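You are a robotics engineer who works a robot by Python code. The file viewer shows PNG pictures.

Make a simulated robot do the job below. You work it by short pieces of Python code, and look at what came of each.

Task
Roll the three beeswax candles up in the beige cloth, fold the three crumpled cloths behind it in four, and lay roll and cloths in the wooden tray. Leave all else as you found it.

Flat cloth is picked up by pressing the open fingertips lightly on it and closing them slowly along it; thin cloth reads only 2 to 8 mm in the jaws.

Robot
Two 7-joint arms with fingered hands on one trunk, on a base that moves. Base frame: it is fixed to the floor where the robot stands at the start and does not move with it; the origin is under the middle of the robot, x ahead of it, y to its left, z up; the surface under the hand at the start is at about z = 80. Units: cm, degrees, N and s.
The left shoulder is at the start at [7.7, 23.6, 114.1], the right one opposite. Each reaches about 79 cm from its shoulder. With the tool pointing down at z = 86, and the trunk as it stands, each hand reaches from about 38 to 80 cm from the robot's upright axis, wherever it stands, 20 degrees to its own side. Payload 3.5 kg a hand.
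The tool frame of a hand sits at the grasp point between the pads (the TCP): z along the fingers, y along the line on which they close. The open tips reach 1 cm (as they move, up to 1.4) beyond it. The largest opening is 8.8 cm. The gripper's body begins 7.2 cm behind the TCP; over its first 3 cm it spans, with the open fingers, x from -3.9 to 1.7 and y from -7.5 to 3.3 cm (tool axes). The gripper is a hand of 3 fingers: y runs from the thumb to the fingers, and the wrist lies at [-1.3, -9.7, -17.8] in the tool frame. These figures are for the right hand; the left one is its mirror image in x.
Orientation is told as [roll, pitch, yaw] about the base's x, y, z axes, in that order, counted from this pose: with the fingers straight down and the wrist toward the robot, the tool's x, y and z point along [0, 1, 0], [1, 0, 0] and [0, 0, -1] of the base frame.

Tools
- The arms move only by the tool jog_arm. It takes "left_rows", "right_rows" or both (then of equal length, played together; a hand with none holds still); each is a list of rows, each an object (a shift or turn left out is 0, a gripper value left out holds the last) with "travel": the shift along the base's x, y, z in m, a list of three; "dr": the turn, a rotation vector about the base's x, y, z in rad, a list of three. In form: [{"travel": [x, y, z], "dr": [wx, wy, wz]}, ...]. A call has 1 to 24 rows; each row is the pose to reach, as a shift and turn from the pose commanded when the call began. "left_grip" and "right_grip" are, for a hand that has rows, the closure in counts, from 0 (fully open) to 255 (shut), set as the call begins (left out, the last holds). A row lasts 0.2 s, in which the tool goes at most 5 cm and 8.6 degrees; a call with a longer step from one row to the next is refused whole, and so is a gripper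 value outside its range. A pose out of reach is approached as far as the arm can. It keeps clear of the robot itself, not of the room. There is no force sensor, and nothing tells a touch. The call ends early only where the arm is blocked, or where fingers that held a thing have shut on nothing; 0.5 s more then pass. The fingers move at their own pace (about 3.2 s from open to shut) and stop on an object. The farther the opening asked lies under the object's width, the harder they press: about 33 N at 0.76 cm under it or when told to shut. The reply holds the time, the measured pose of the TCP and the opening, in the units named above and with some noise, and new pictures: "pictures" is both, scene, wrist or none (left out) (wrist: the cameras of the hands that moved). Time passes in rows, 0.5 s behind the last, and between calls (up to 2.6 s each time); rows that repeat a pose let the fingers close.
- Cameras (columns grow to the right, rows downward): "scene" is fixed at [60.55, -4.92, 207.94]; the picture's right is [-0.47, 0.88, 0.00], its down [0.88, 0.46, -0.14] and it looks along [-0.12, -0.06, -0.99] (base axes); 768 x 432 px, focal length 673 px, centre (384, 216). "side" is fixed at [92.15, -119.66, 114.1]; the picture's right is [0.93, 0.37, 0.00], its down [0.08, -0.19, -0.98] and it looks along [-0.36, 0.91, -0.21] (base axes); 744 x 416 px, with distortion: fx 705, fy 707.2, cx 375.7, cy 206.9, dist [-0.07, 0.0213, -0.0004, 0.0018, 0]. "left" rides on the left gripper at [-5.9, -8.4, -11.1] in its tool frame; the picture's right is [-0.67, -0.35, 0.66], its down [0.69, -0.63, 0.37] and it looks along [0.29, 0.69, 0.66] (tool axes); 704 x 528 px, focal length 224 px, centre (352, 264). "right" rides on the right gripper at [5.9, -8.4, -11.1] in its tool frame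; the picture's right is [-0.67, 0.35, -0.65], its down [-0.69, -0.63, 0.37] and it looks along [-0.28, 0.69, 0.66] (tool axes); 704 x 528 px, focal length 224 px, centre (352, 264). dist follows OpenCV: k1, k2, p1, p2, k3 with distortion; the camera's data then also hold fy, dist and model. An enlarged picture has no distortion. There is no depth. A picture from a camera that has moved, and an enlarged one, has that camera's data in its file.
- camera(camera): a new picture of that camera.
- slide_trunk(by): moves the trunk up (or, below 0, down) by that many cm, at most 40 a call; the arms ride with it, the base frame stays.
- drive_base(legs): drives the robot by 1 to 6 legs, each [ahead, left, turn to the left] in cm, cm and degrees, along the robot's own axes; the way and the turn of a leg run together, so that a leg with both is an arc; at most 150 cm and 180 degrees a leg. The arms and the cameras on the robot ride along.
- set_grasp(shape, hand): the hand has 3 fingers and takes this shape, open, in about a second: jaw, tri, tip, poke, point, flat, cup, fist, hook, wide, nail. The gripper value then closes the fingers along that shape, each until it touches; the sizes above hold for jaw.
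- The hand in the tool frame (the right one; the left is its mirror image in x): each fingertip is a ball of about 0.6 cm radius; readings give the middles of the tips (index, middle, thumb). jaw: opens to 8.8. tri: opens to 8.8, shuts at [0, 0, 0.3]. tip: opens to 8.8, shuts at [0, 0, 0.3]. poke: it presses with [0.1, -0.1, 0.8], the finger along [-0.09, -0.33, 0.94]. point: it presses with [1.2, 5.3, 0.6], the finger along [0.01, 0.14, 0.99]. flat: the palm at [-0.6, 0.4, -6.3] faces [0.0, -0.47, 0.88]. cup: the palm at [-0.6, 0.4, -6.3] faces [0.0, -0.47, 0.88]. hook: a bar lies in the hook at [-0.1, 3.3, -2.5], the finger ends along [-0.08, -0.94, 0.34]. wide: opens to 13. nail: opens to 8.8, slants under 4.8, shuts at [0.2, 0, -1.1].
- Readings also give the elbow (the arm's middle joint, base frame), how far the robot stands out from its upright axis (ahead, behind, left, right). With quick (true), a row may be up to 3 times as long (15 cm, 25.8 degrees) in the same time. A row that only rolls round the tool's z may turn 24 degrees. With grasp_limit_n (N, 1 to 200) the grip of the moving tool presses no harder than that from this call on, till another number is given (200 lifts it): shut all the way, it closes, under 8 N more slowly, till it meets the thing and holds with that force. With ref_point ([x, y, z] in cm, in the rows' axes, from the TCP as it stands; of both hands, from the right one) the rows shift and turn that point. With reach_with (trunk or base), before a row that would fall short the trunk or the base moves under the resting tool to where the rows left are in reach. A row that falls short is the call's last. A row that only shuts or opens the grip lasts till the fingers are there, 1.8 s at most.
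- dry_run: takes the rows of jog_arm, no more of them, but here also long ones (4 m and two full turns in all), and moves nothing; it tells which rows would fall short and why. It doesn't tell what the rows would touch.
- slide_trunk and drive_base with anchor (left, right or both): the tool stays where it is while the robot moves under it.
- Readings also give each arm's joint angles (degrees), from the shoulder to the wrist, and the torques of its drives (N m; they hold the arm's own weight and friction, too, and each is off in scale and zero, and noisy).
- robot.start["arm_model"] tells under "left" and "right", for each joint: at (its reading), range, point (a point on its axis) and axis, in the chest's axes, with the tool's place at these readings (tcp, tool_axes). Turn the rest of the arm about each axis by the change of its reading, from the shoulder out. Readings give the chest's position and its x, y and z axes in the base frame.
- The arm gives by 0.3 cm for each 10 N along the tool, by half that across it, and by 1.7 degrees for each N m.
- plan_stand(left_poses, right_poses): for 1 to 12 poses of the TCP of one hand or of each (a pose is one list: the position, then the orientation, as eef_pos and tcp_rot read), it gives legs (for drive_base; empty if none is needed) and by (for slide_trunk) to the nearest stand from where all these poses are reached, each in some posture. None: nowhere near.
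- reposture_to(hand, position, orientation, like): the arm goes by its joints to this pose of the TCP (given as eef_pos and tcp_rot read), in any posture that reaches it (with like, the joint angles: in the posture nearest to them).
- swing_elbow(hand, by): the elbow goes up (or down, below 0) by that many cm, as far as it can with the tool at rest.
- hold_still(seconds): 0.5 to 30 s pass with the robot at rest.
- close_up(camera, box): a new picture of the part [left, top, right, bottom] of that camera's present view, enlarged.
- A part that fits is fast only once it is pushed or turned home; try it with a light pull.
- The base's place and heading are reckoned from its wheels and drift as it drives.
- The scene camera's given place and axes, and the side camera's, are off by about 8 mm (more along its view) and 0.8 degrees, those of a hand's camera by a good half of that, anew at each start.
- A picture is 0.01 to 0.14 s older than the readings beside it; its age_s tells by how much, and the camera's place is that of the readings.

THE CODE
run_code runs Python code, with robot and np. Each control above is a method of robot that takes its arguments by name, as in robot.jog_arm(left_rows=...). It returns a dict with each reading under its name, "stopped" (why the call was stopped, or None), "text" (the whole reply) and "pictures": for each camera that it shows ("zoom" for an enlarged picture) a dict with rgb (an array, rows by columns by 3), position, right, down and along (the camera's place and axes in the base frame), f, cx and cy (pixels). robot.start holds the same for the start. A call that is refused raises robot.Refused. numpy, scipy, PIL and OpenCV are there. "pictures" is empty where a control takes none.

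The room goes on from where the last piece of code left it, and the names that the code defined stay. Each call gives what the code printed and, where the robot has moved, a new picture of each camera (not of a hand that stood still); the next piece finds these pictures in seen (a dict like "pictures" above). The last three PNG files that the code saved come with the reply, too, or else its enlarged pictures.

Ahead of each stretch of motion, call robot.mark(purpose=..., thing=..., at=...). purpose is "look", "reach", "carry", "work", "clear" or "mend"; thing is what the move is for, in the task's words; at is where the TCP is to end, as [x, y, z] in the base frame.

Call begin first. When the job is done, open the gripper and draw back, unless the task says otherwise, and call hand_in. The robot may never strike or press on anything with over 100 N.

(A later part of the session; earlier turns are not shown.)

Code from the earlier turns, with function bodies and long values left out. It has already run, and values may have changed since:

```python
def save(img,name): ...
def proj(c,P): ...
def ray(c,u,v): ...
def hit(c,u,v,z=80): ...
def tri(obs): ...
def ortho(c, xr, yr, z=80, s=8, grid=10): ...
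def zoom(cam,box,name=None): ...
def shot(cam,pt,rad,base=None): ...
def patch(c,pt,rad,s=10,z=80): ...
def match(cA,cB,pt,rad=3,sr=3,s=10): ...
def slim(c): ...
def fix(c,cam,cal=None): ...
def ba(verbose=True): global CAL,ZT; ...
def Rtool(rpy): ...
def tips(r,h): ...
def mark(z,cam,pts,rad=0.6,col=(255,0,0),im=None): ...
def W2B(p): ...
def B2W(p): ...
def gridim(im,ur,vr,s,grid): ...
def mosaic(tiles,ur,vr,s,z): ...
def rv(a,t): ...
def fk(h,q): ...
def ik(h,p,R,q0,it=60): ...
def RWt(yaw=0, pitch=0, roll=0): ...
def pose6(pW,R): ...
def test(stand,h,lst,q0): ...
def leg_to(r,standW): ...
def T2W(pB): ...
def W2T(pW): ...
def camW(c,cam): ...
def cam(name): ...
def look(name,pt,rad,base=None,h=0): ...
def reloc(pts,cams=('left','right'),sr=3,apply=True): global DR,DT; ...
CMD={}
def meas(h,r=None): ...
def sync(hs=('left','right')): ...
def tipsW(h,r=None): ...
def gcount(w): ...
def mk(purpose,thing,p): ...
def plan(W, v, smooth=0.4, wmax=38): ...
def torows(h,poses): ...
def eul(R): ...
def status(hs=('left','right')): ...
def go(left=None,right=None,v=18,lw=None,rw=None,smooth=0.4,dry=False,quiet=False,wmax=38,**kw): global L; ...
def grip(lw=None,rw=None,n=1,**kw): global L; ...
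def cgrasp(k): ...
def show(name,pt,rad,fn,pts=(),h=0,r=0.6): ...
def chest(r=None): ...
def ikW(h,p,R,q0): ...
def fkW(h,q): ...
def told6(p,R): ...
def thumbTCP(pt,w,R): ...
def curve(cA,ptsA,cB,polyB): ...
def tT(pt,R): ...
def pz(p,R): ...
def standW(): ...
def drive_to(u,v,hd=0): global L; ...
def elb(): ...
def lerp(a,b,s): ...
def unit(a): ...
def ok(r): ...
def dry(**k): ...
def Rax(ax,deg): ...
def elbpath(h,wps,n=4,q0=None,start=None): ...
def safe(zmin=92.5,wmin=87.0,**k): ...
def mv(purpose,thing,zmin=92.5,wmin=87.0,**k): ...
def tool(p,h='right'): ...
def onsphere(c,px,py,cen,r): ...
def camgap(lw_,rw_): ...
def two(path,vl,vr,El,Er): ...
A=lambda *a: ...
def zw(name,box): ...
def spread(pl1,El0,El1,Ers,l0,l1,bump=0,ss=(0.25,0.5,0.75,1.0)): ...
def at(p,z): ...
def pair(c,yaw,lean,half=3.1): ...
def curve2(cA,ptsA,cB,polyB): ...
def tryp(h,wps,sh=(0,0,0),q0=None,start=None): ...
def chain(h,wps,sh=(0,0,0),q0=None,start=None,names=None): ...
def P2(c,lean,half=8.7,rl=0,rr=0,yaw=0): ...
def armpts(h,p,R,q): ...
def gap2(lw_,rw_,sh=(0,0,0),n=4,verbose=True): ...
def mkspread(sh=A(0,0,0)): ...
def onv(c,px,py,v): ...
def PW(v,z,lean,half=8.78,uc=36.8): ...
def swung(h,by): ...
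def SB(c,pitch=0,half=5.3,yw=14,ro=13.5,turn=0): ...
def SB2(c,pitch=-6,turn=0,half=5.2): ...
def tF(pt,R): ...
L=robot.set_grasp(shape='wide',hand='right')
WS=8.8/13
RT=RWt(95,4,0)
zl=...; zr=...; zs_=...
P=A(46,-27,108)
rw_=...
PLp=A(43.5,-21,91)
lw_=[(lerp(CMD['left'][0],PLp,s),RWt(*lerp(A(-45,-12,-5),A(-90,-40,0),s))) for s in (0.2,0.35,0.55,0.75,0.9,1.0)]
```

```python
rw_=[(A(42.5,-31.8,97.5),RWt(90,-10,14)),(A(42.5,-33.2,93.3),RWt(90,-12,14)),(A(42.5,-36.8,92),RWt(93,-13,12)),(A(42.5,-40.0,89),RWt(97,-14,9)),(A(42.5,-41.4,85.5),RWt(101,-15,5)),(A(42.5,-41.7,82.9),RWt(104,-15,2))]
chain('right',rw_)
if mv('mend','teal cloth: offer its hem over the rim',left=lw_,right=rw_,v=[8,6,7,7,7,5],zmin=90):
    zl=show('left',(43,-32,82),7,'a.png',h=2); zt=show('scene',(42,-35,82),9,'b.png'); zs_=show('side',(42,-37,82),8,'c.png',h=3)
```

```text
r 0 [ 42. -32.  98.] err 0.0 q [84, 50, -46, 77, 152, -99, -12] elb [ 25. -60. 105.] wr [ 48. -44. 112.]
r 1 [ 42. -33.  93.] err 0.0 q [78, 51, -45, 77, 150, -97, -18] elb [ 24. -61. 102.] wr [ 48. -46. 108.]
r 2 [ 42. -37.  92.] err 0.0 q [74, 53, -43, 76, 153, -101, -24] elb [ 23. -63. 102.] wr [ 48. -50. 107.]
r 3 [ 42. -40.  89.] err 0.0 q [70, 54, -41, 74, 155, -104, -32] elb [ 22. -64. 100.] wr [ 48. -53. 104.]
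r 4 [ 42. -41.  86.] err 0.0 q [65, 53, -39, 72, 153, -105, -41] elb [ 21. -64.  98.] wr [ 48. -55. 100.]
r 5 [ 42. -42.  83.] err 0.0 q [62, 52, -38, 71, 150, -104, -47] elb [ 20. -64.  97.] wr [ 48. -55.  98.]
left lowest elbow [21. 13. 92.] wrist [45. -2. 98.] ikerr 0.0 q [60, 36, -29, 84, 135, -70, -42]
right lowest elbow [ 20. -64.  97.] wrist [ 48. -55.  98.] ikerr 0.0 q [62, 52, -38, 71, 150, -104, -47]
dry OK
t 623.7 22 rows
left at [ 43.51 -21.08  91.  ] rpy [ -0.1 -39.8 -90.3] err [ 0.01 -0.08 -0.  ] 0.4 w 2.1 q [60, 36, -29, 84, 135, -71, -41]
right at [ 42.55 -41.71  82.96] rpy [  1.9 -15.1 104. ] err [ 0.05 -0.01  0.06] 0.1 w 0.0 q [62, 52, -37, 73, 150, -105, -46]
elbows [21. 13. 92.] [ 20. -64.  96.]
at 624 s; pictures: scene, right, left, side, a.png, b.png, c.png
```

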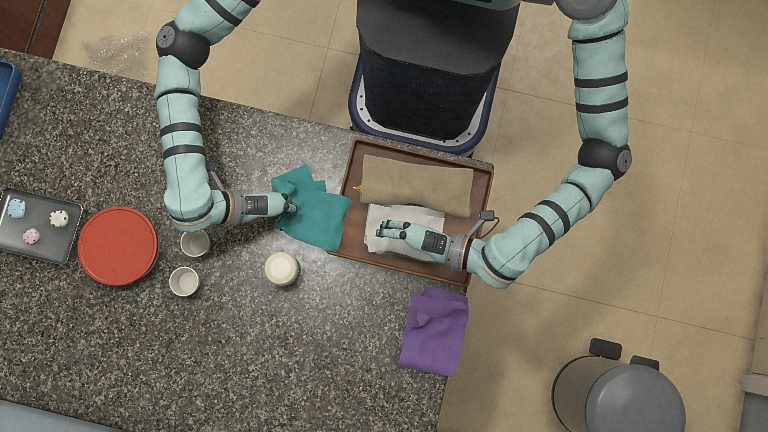

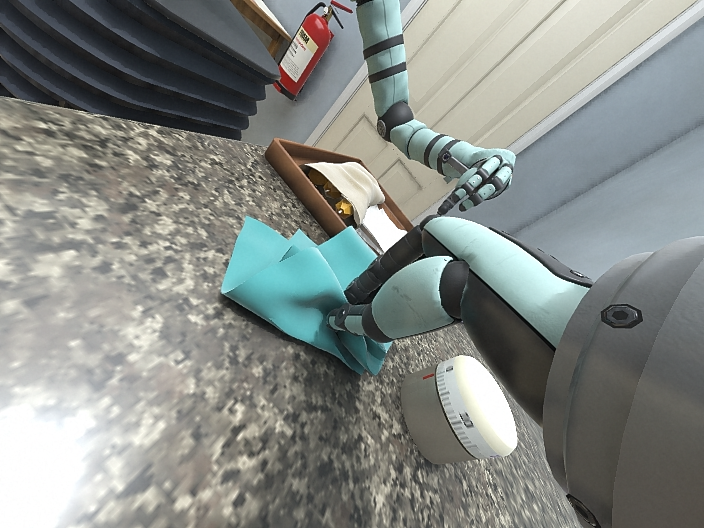

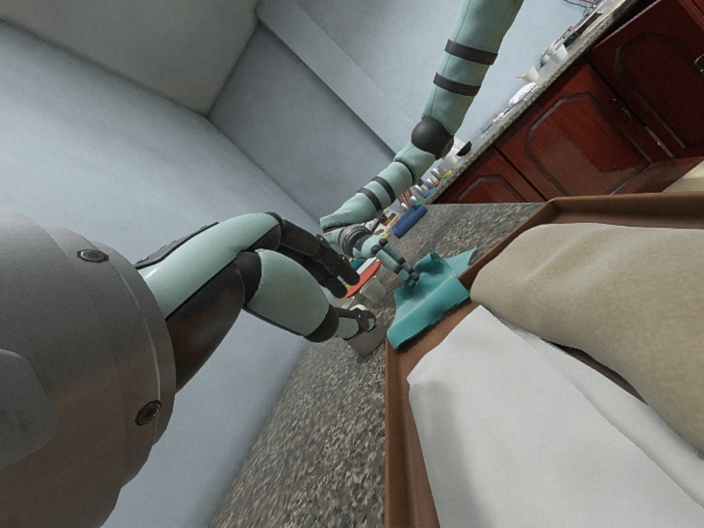

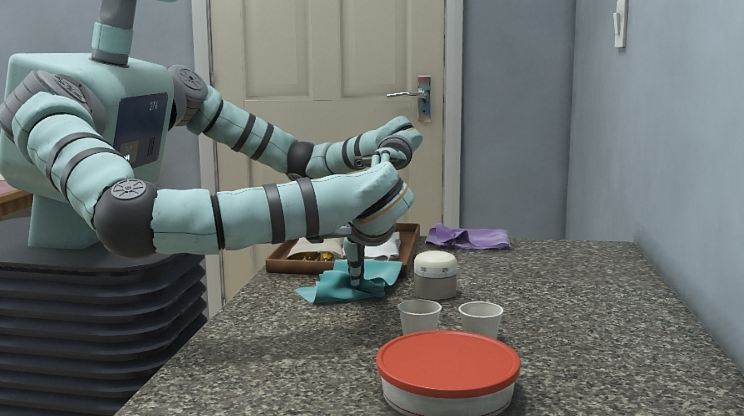

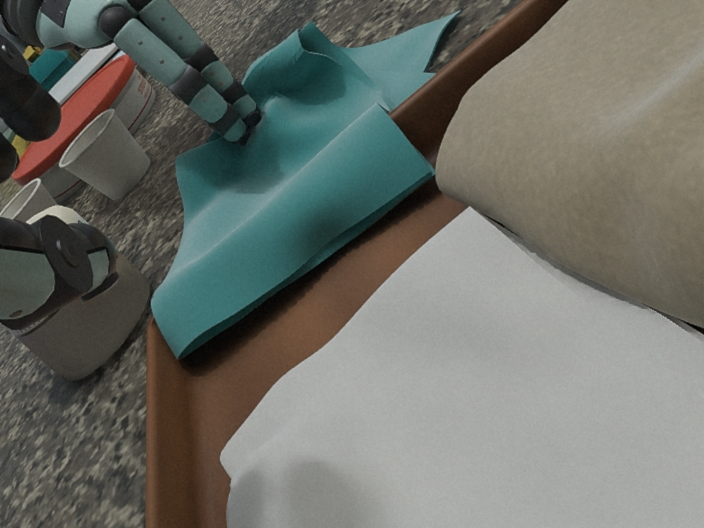

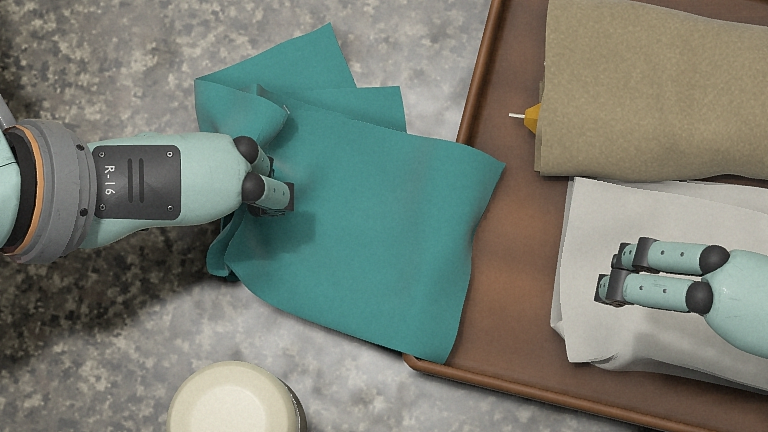

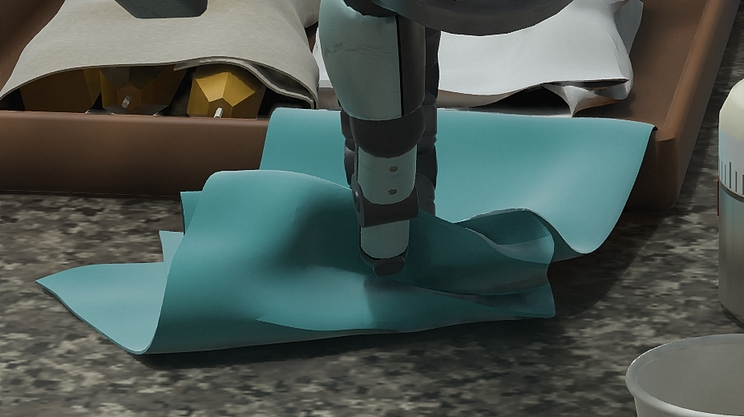

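```python
print(tri([(zt,505,163),(zl,434,175)]),tri([(zt,446,364),(zl,178,359)]))
curve(zt,[(488,203),(474,235),(470,265),(463,305)],zl,[(434,175),(380,210),(335,245),(290,278),(230,315),(178,359)])
z1=show('left',(43,-30.5,82),3,'a.png',h=1.5); z2=show('right',(43,-31,83),6,'b.png',h=2)
```

```text
(array([ 38.18277536, -29.90896564,  80.99155754]), [0.2, 0.2]) (array([ 48.62983589, -30.2629671 ,  81.32938912]), [0.1, 0.1])
(488, 203) [ 40.16 -30.28  80.93] [0.0, 0.0]
(474, 235) [ 41.88 -30.58  80.81] [0.0, 0.0]
(470, 265) [ 43.41 -30.39  80.96] [0.01, 0.01]
(463, 305) [ 45.47 -30.22  81.27] [0.01, 0.01]
at 624 s; pictures: a.png, b.png
```

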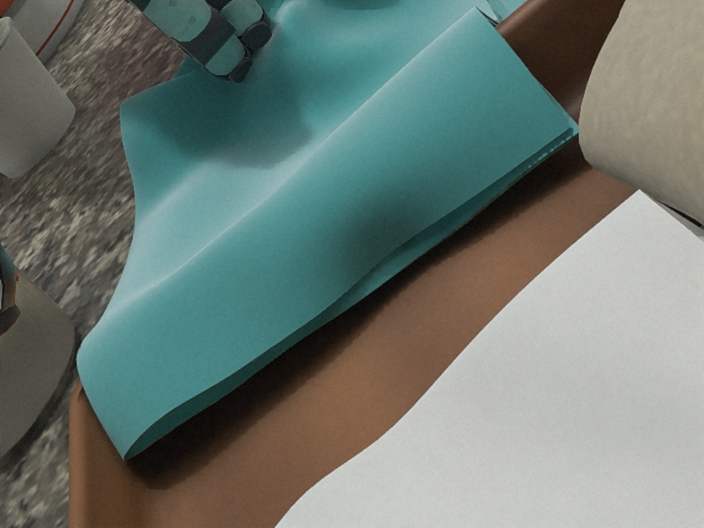

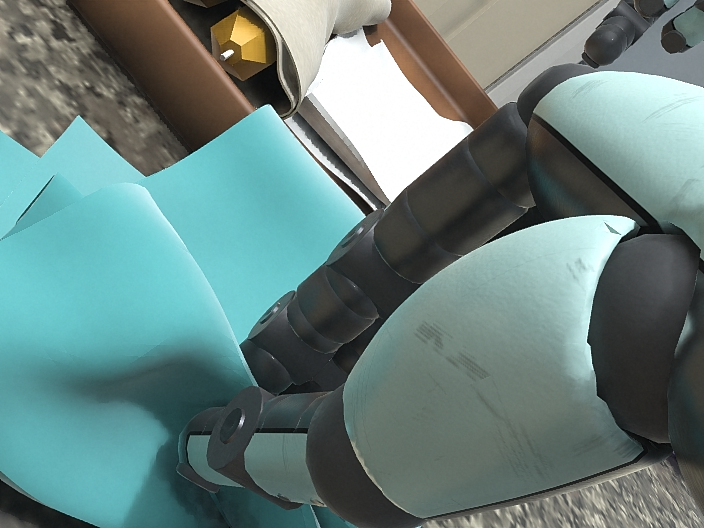

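```python
mk('mend','teal cloth, hem',A(43.4,-28.5,84.5))
L=robot.swing_elbow(hand='left',by=11); sync(); elb()
RH=RWt(-90,-32,0)
lw_=[(A(43.4,-26.5,86.5),RH),(A(43.4,-28.8,84.6),RH)]; rw_=[(A(42.5,-42.3,82.6),RWt(104,-15,2)),(A(42.5,-42.9,82.4),RWt(104,-15,2))]
gap2(lw_,rw_)
if mv('mend','teal cloth, hem',left=lw_,right=rw_,v=[8,4],lw=3.0):
    z1=show('left',(43,-30.5,82),4,'a.png',h=1.5); zt=show('scene',(43,-32,82),6,'b.png'); z2=show('right',(41,-31,83),5,'c.png',h=2)
```

```text
elbows [ 23.  17. 100.] [ 20. -64.  96.]
gap 12.9 L [ 43. -26.  86.] [80, 43, -69, 81, 153, -44, -62] [ 26.  12. 100.] R [ 42. -42.  83.] [62, 51, -37, 71, 150, -106, -47] [ 20. -64.  96.]
gap 11.2 L [ 43. -29.  85.] [80, 38, -70, 77, 152, -42, -63] [26. 10. 99.] R [ 42. -43.  82.] [61, 52, -37, 70, 150, -106, -47] [ 20. -64.  96.]
left lowest elbow [26. 10. 99.] wrist [ 45. -11.  95.] ikerr 0.0 q [80, 38, -70, 77, 152, -42, -63]
right lowest elbow [ 20. -64.  96.] wrist [ 48. -56.  97.] ikerr 0.0 q [61, 52, -37, 70, 150, -106, -47]
dry OK
t 627.7 11 rows
left at [ 43.35 -28.8   84.64] rpy [ -0.1 -32.3 -89.7] err [-0.05  0.    0.04] 0.4 w 2.9 q [73, 36, -58, 78, 138, -48, -53]
right at [ 42.54 -42.9   82.42] rpy [  1.9 -15.1 104.1] err [ 0.04 -0.    0.02] 0.2 w 0.0 q [61, 52, -36, 71, 150, -106, -47]
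elbows [25. 10. 96.] [ 20. -64.  96.]
at 628 s; pictures: scene, right, left, side, a.png, b.png, c.png
```

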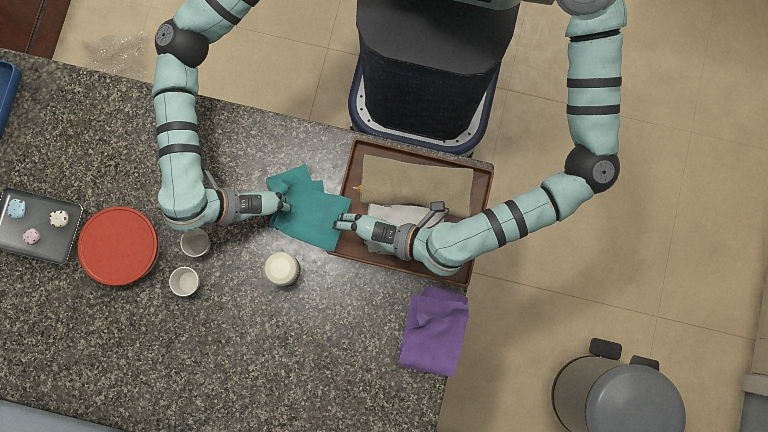

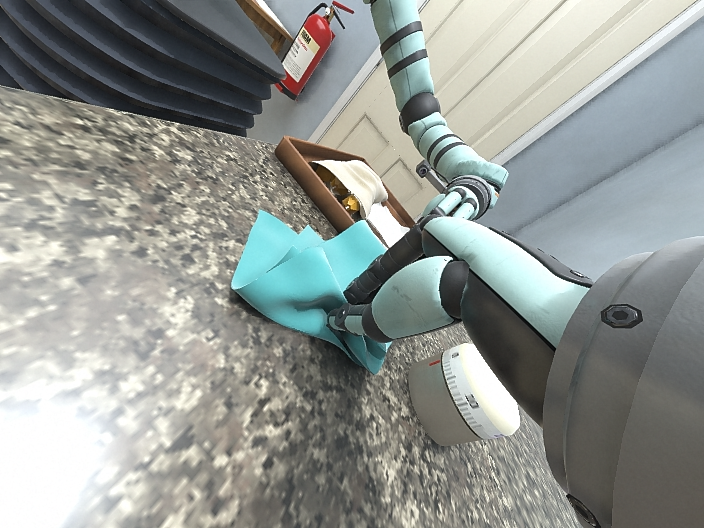

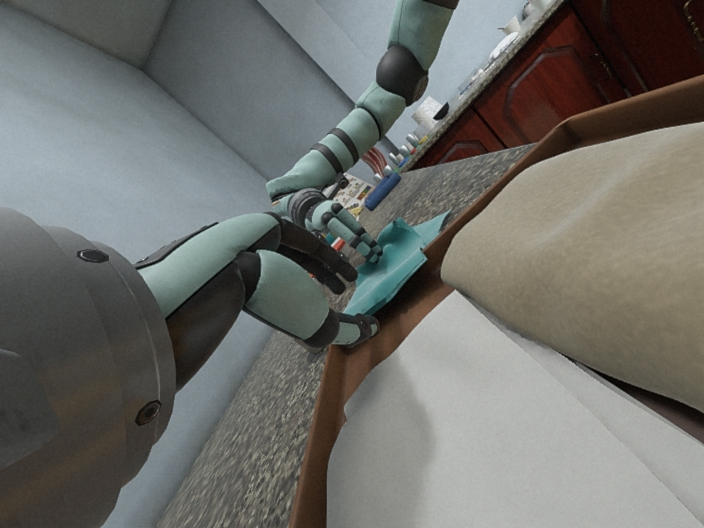

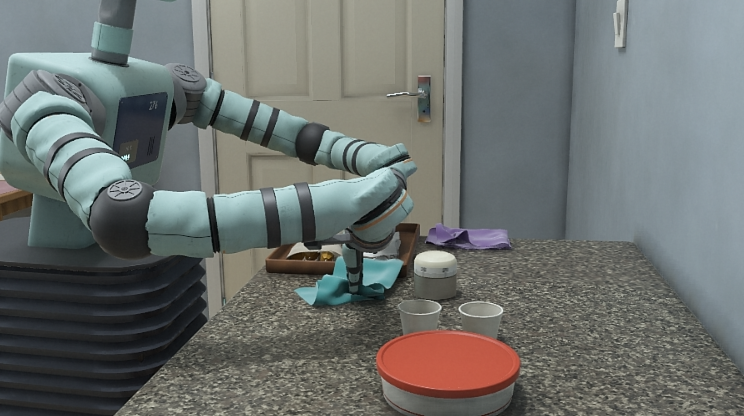

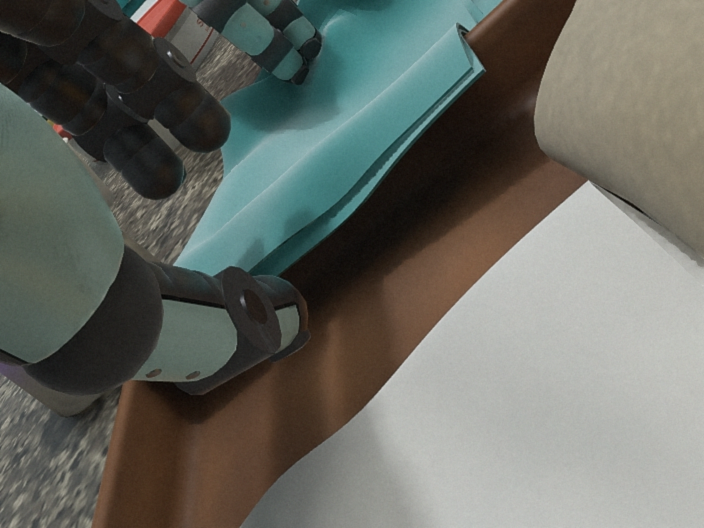

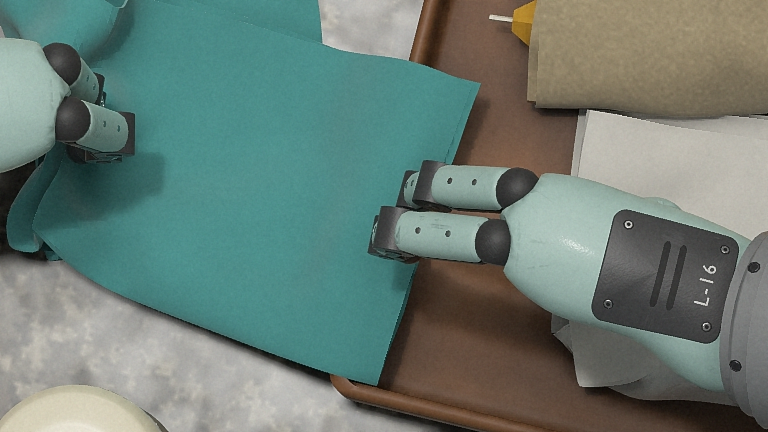

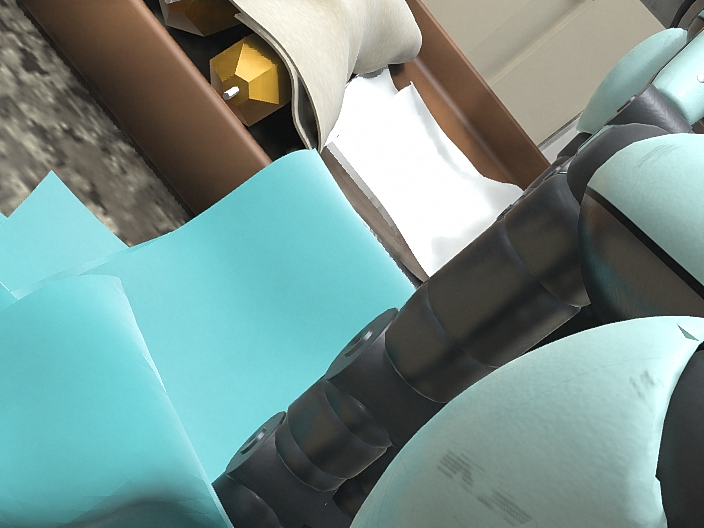

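```python
print(tri([(zt,480,83),(z1,485,71)]))
print('lower'); curve(z1,[(440,115),(400,160),(365,200),(335,232),(300,260),(280,275)],zt,[(480,83),(452,163),(430,220),(414,275),(398,325),(378,386)])
print('upper'); curve(z1,[(400,140),(350,190),(310,222),(270,252)],zt,[(474,86),(446,160),(426,220),(410,275),(396,325),(378,386)])
print(tipsW('left').round(2)); print([hit(zt,*p,82.3).round(2) for p in [(433,5),(422,50),(418,2),(412,55),(345,385)]])
```

```text
(array([ 38.14918653, -29.95557995,  82.4241214 ]), [0.12, 0.12])
lower
(440, 115) [ 39.45 -30.11  82.28] [0.02, 0.02]
(400, 160) [ 40.68 -30.25  82.07] [0.0, 0.0]
(365, 200) [ 41.82 -30.4   81.86] [0.01, 0.01]
(335, 232) [ 42.82 -30.53  81.71] [0.01, 0.01]
(300, 260) [ 43.84 -30.57  81.74] [0.01, 0.01]
(280, 275) [ 44.42 -30.58  81.78] [0.01, 0.01]
upper
(400, 140) [ 40.41 -30.41  82.32] [0.0, 0.0]
(350, 190) [ 41.91 -30.55  82.18] [0.01, 0.01]
(310, 222) [ 43.05 -30.62  82.21] [0.0, 0.0]
(270, 252) [ 44.18 -30.65  82.31] [0.01, 0.01]
[[ 42.81 -30.75  85.51]
 [ 44.2  -30.73  85.56]
 [ 43.43 -27.11  83.18]]
[array([ 35.81, -32.15,  82.3 ]), array([ 37.38, -32.13,  82.3 ]), array([ 35.83, -32.66,  82.3 ]), array([ 37.62, -32.42,  82.3 ]), array([ 48.85, -31.87,  82.3 ])]
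at 628 s; pictures: none, as the robot has not moved
```

```python
RH=RWt(-90,-33,0)
lw_=[(A(43.3,-31.0,84.2),RH),(A(43.3,-31.15,82.55),RH),(A(43.3,-31.38,82.47),RH)]
if mv('reach','teal cloth, hem',left=lw_,v=[5,3,2],lw=2.2):
    print(tipsW('left').round(2))
    z1=show('left',(43,-31,82),2.5,'a.png',h=1.5)
```

```text
left lowest elbow [25.  7. 94.] wrist [ 45. -14.  92.] ikerr 0.0 q [72, 30, -58, 72, 137, -48, -57]
dry OK
t 629.6 8 rows
left at [ 43.28 -31.33  82.5 ] rpy [ -0.1 -32.7 -89.7] err [-0.02  0.05  0.03] 0.4 w 2.12 q [72, 30, -58, 74, 136, -47, -55]
elbows [25.  8. 95.] [ 20. -64.  96.]
[[ 42.79 -32.94  83.18]
 [ 44.22 -32.96  83.11]
 [ 43.35 -29.97  81.4 ]]
at 630 s; pictures: scene, left, side, a.png
```

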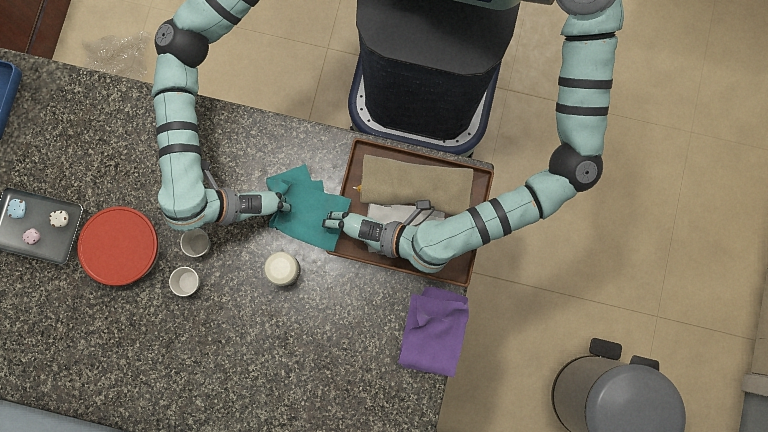

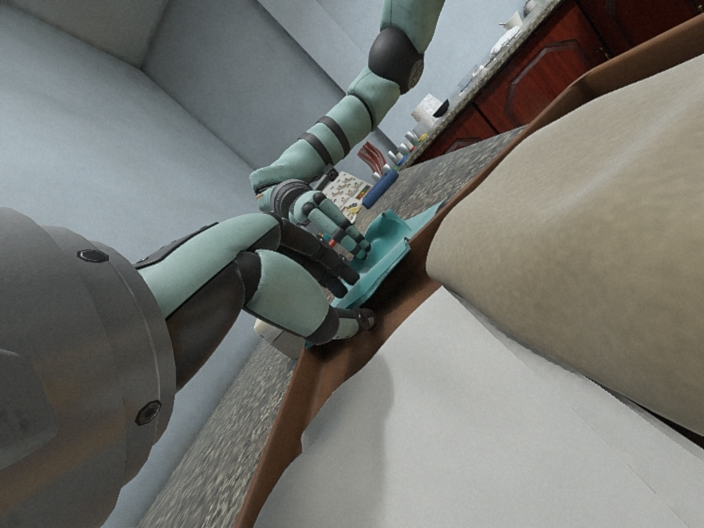

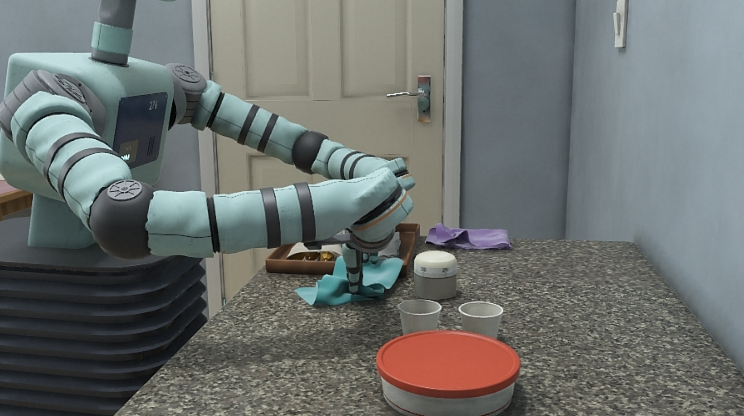

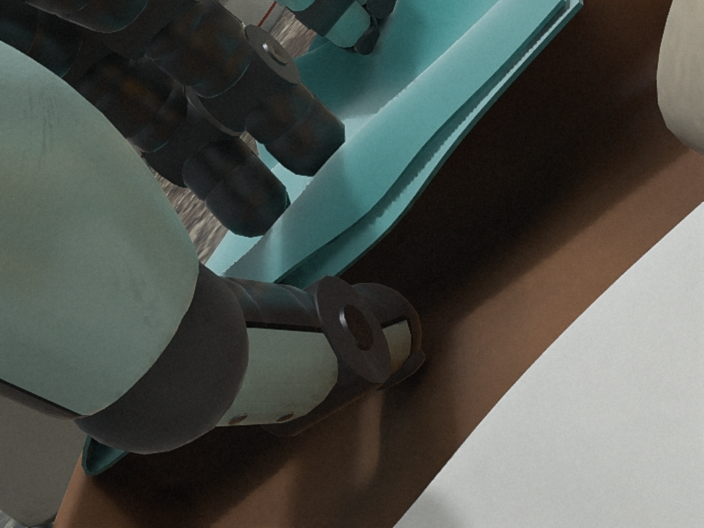

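```python
mk('reach','teal cloth, hem',A(43.3,-31.55,83.15))
go(left=[(A(43.3,-31.5,82.7),RH),(A(43.3,-31.55,83.15),RH),(A(43.3,-31.55,83.15),RH)],v=[('t',0.3),('t',0.4),('t',0.4)],lw=0,grasp_limit_n=16,smooth=0.2)
print(L['left_fingertips'])
z1=show('left',(43,-31,82.5),3.5,'a.png',h=1.5); zt=show('scene',(43,-32,82),6,'b.png')
```

```text
t 632.9 7 rows
left at [ 43.23 -31.49  83.24] rpy [ -0.  -32.9 -89.8] err [-0.07  0.06  0.09] 0.2 w 0.0 q [72, 31, -58, 75, 136, -47, -54]
[[-0.47, 0.97, 0.54], [0.99, 0.67, 0.27], [-0.18, -0.06, 0.37]]
at 633 s; pictures: scene, left, side, a.png, b.png
```

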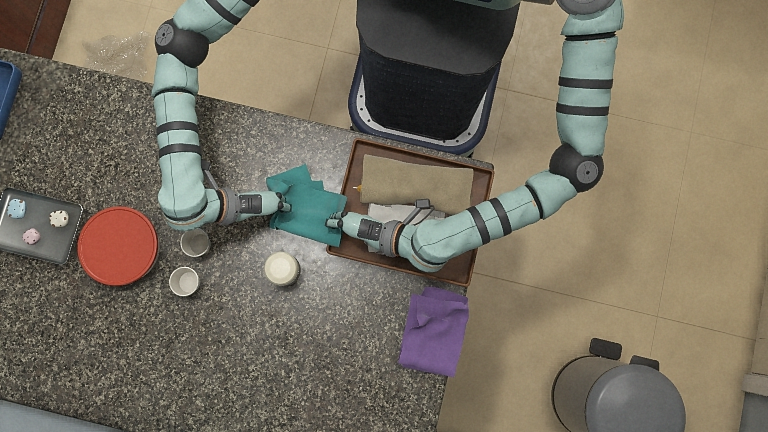

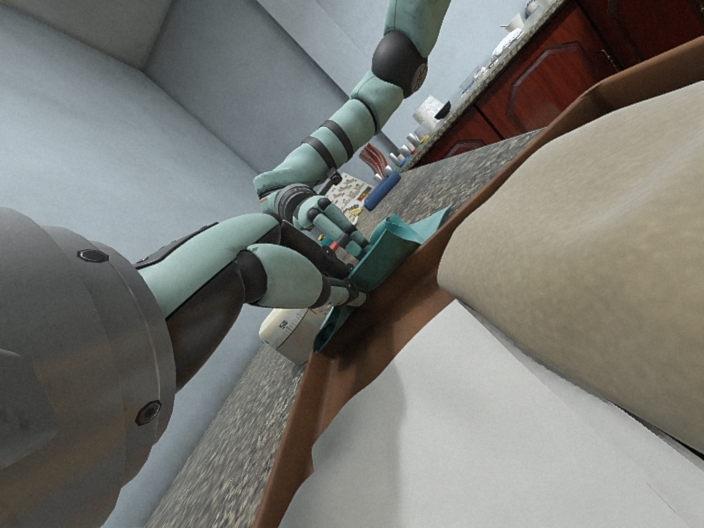

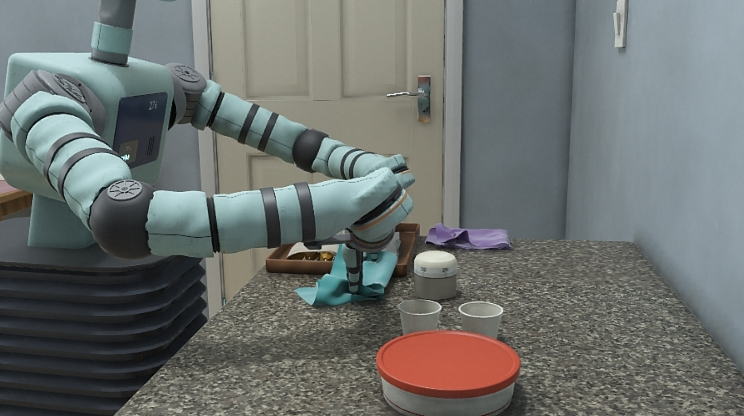

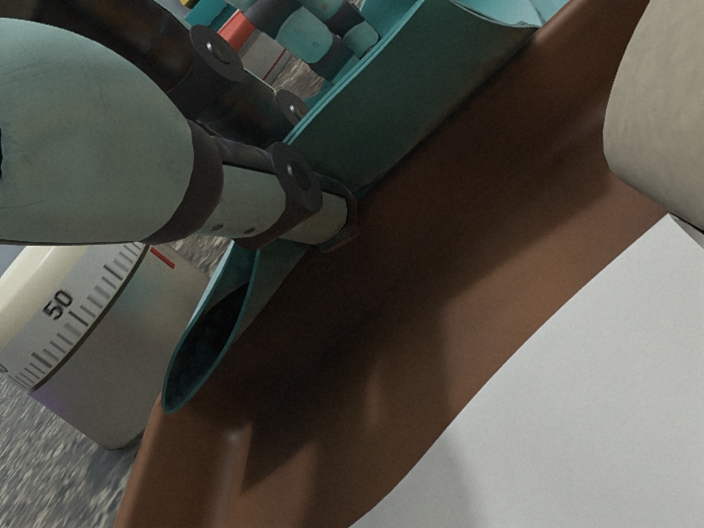

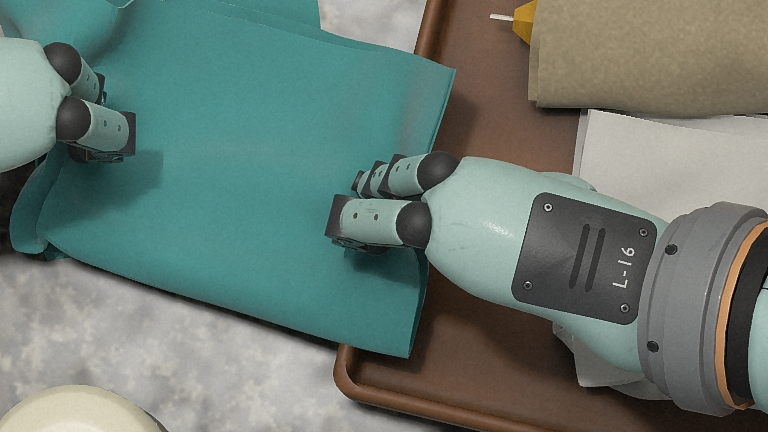

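```python
pr,Rr=CMD['right']; pl=CMD['left'][0]
rw_=[(pr,Rr),(pr+A(0,-0.5,4),RWt(100,-12,2)),(A(40,-52,93),RWt(75,-10,0))]
if mv('clear','teal cloth',right=rw_,v=[('t',0.7),7,13],rw=2.6*WS):
    lw_=[(A(43.2,-32.5,86),RH),(A(42.5,-37,97),RWt(-90,-22,0)),(A(42.5,-36,108),RWt(-90,-15,0)),(A(42.5,-28,114),RWt(-90,-12,0))]
    rw_=[(A(39,-54,94),RWt(68,-12,0)),(A(37,-57,96),RWt(55,-15,0)),(A(36,-58,97),RWt(45,-18,0)),(A(36,-58,97),RWt(45,-18,0))]
    g=gap2(lw_,rw_)
    if min(g)>3 and mv('mend','teal cloth: open it into a strip',left=lw_,right=rw_,v=[5,10,11,11]):
        print(L['left_fingertips'])
        zs_=show('side',(42,-28,99),8,'a.png',h=16); zr=show('right',(42,-28,98),8,'b.png',h=16); zl=show('left',(42,-28,100),7,'c.png',h=14)
```

```text
right lowest elbow [ 20. -64.  96.] wrist [ 48. -56.  97.] ikerr 0.0 q [50, 79, -24, 95, 145, -84, -30]
dry OK
t 637.1 13 rows
right at [ 40.03 -52.07  93.01] rpy [  0.  -10.   74.9] err [ 0.03 -0.07  0.01] 0.1 w 2.6 q [51, 80, -25, 96, 146, -83, -30]
elbows [25.  8. 95.] [ 11. -74. 104.]
gap 19.9 L [ 43. -32.  86.] [76, 31, -59, 75, 137, -46, -52] [26.  7. 97.] R [ 39. -54.  94.] [43, 86, -20, 99, 146, -75, -31] [  8. -75. 106.]
gap 17.6 L [ 42. -37.  97.] [100, 31, -69, 74, 135, -49, -27] [ 29.   3. 108.] R [ 37. -57.  96.] [17, 100, -3, 105, 152, -56, -36] [  2. -76. 111.]
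gap 18.3 L [ 42. -36. 108.] [115, 31, -69, 66, 146, -66, -17] [ 28.   1. 116.] R [ 36. -58.  97.] [-11, 97, 27, 110, 141, -49, -26] [ -1. -77. 111.]
gap 23.2 L [ 42. -28. 114.] [119, 42, -68, 68, 155, -80, -13] [ 26.   6. 120.] R [ 36. -58.  97.] [-11, 97, 27, 110, 141, -49, -26] [ -1. -77. 111.]
left lowest elbow [25.  7. 95.] wrist [ 45. -14.  93.] ikerr 0.0 q [119, 42, -68, 68, 155, -80, -13]
right lowest elbow [ 10. -74. 105.] wrist [ 37. -65. 109.] ikerr 0.0 q [-11, 97, 27, 110, 141, -49, -26]
dry OK
t 641.7 21 rows
left at [ 42.47 -28.01 114.09] rpy [  0.  -12.1 -89.7] err [-0.03 -0.01  0.09] 0.3 w 0.0 q [114, 40, -57, 69, 147, -85, -6]
right at [ 36.11 -58.08  96.99] rpy [ -0.  -18.   44.9] err [ 0.11 -0.08 -0.01] 0.1 w 2.6 q [-6, 93, 25, 111, 137, -52, -21]
elbows [ 27.   6. 118.] [ -1. -77. 109.]
[[-0.83, 0.89, 0.48], [0.85, 0.43, 0.29], [-0.19, 0.02, 0.3]]
at 643 s; pictures: scene, right, left, side, a.png, b.png, c.png
```

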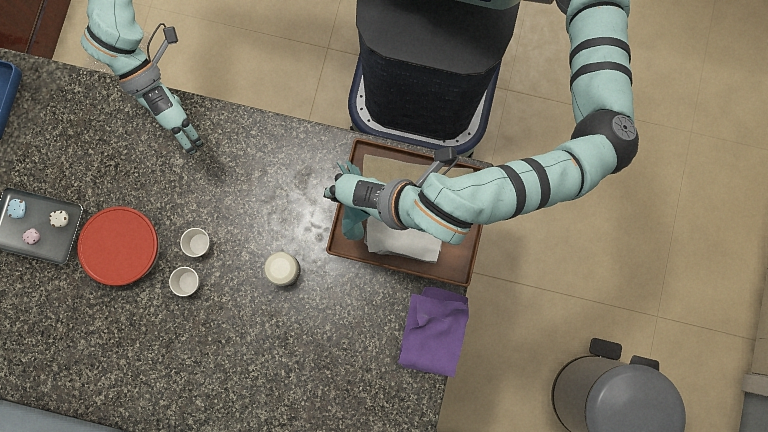

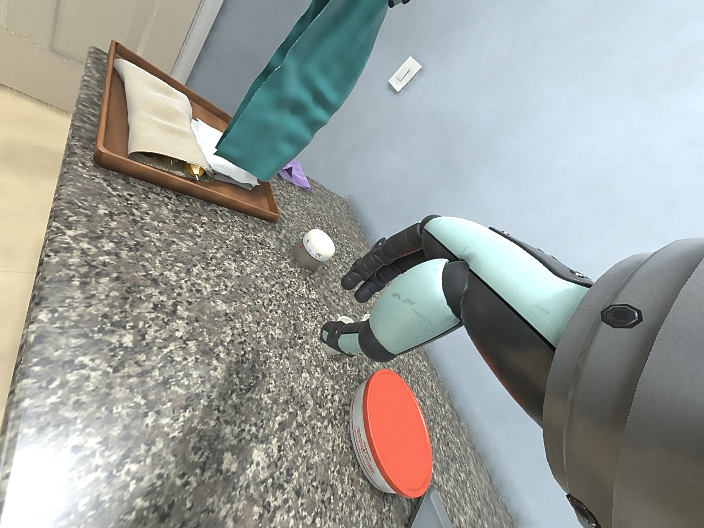

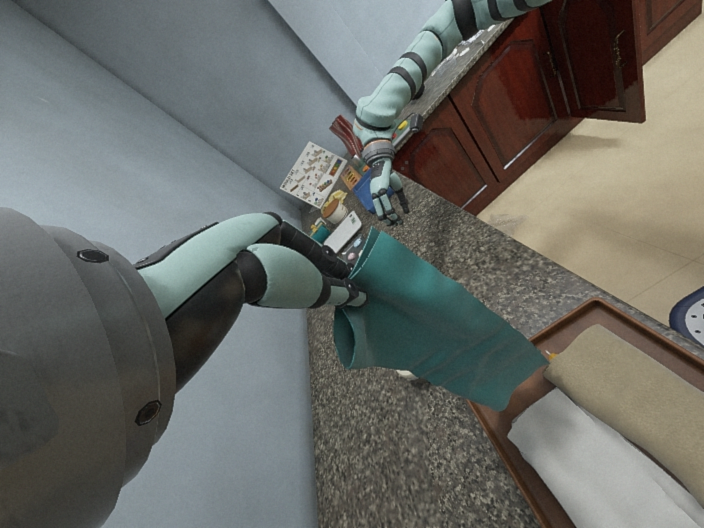

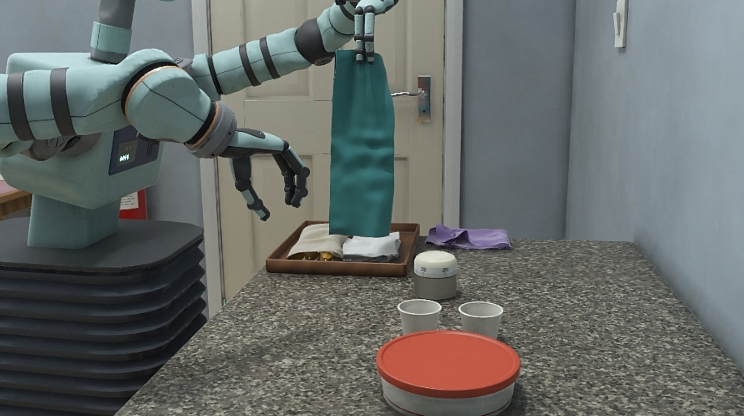

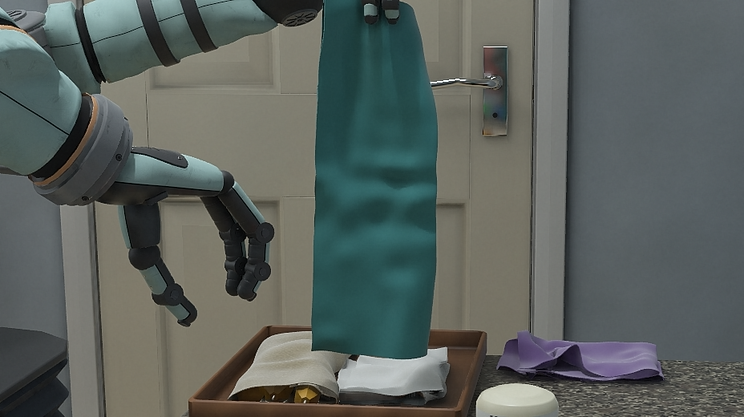

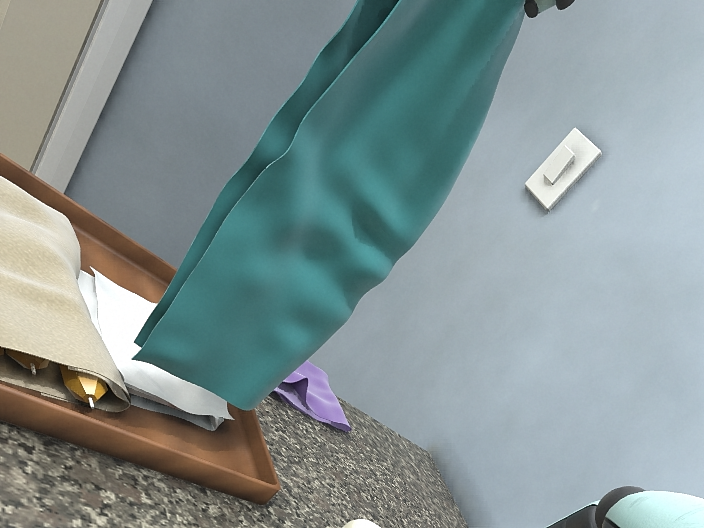

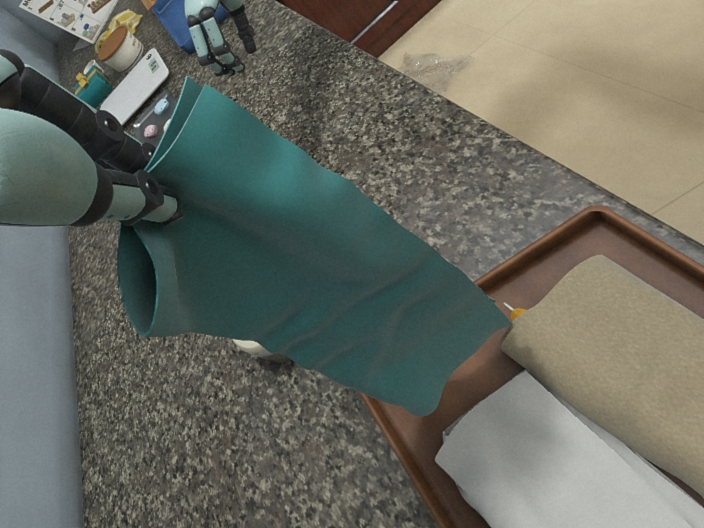

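```python
print('bottom near',tri([(zr,133,358),(zs_,312,350)]),tri([(zl,512,325),(zs_,312,350)]))
print('bottom far',tri([(zr,248,410),(zs_,420,358)]),tri([(zl,425,415),(zs_,425,356)]))
z2=show('side',(42.5,-28,114),5,'a.png',h=4); zt=show('scene',(42.5,-28,110),7,'b.png')
```

```text
bottom near (array([ 36.3057566 , -30.27508302,  86.36723213]), [0.22, 0.22]) (array([ 36.2522159 , -27.61621718,  85.87936588]), [0.38, 0.38])
bottom far (array([ 45.19689825, -28.31442418,  85.46506092]), [0.18, 0.18]) (array([ 45.25965859, -25.8993599 ,  85.1611299 ]), [0.14, 0.14])
at 643 s; pictures: a.png, b.png
```

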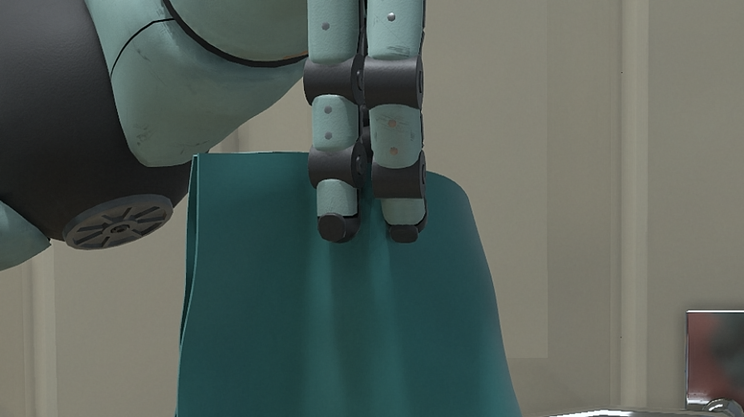

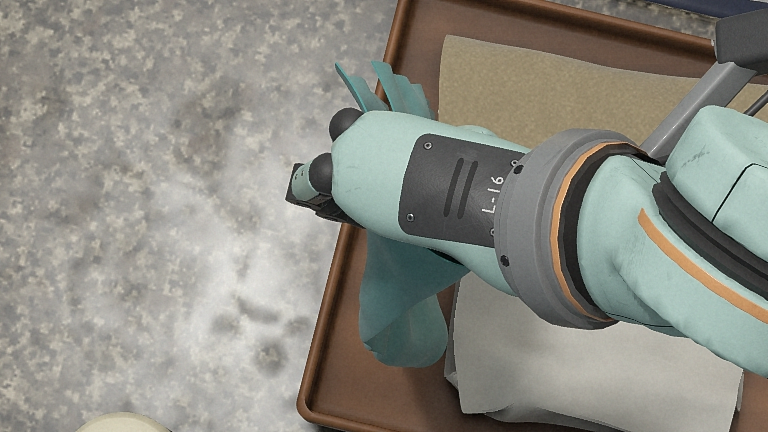

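```python
lw_=[(A(43.6,-14,114),RWt(-98,-8,3)),(A(43.6,-8.3,112),RWt(-102,-5,3)),(A(43.6,-8.8,110.0),RWt(-102,-3,3)),(A(43.4,-13,108.2),RWt(-102,0,3)),(A(43.2,-20,104.3),RWt(-101,0,2)),(A(43,-30.3,95.3),RWt(-100,0,2))]
chain('left',lw_)
if mv('work','teal cloth: lay its lower half on the white',left=lw_,v=[13,7,4,8,9,9]):
    zs_=show('side',(42,-20,86),9,'a.png',h=7); zt=show('scene',(41,-18.5,82),13,'b.png'); zl=show('left',(42,-17,82),9,'c.png',h=1)
```

```text
l 0 [ 44. -14. 114.] err 0.0 q [109, 53, -54, 68, 161, -105, -15] elb [ 25.  13. 117.] wr [ 46.  -2. 130.]
l 1 [ 44.  -8. 112.] err 0.1 q [100, 53, -39, 68, 162, -124, -10] elb [ 25.  14. 113.] wr [ 46.   3. 129.]
l 2 [ 44.  -9. 110.] err 0.0 q [98, 52, -39, 70, 159, -122, -10] elb [ 25.  14. 112.] wr [ 46.   2. 127.]
l 3 [ 43. -13. 108.] err 0.0 q [98, 48, -41, 73, 152, -118, -8] elb [ 26.  12. 112.] wr [ 46.  -4. 126.]
l 4 [ 43. -20. 104.] err 0.0 q [97, 39, -43, 74, 141, -109, -7] elb [ 28.   8. 109.] wr [ 46. -11. 122.]
l 5 [ 43. -30.  95.] err 0.0 q [92, 23, -46, 68, 123, -96, -11] elb [ 29.   1. 104.] wr [ 45. -21. 113.]
left lowest elbow [ 29.   1. 104.] wrist [ 45. -21. 113.] ikerr 0.1 q [92, 23, -46, 68, 123, -96, -11]
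dry OK
t 650.1 30 rows
left at [ 42.91 -30.33  95.35] rpy [   2.    -0.2 -100.3] err [-0.09 -0.03  0.05] 0.4 w 0.0 q [96, 26, -53, 70, 127, -90, -14]
elbows [ 29.   2. 106.] [ -1. -77. 109.]
at 651 s; pictures: scene, left, side, a.png, b.png, c.png
```

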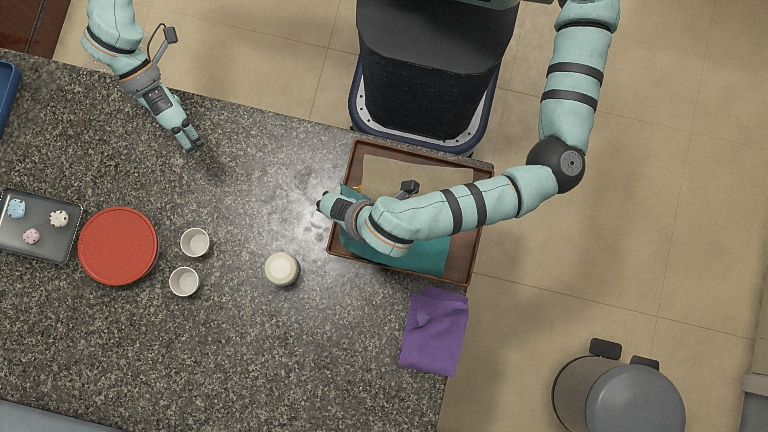

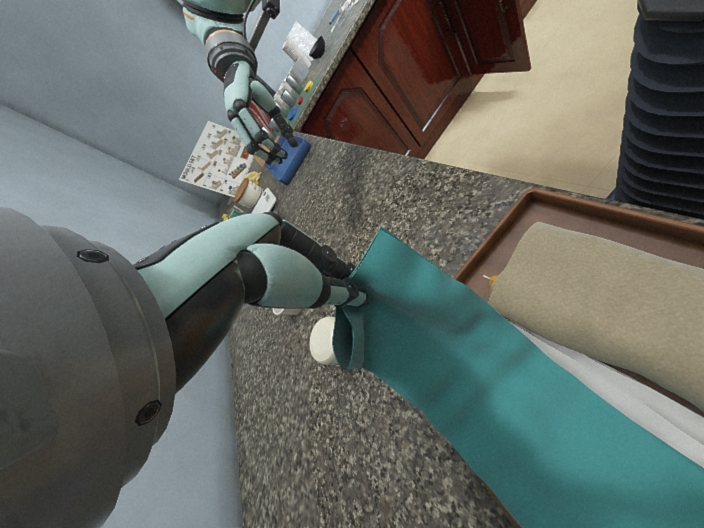

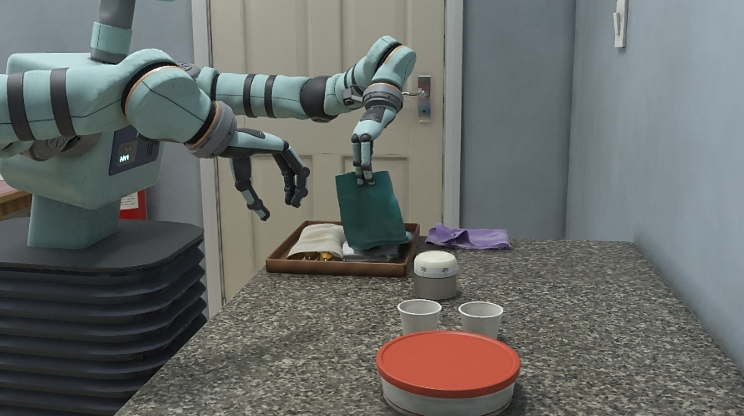

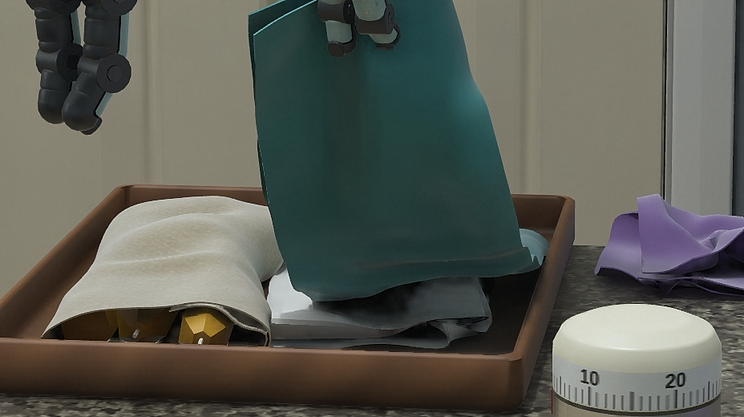

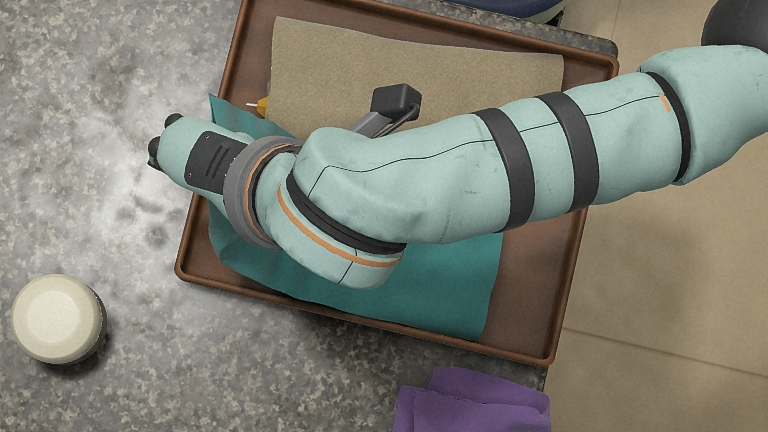

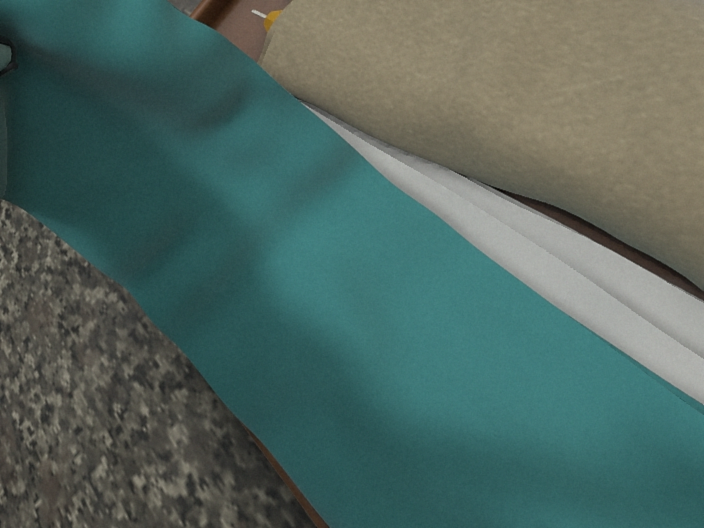

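```python
ur=(34,52); vr=(-34,-4)
im=ortho(zt,ur,vr,z=82,s=24,grid=0); save(gridim(im,ur,vr,24,2),'a.png')
cL=cam('left')
print([hit(zl,*p,82.2).round(1) for p in [(700,412),(560,312),(390,180)]])
z2=show('side',(47,-15,82),4,'b.png',h=2)
z3=zw('left',[300,210,430,390]); save(z3['rgb'],'c.png')
```

```text
[array([ 38.8, -14.9,  82.2]), array([ 38.9, -17.5,  82.2]), array([ 38.7, -22.2,  82.2])]
at 651 s; pictures: a.png, b.png, c.png
```

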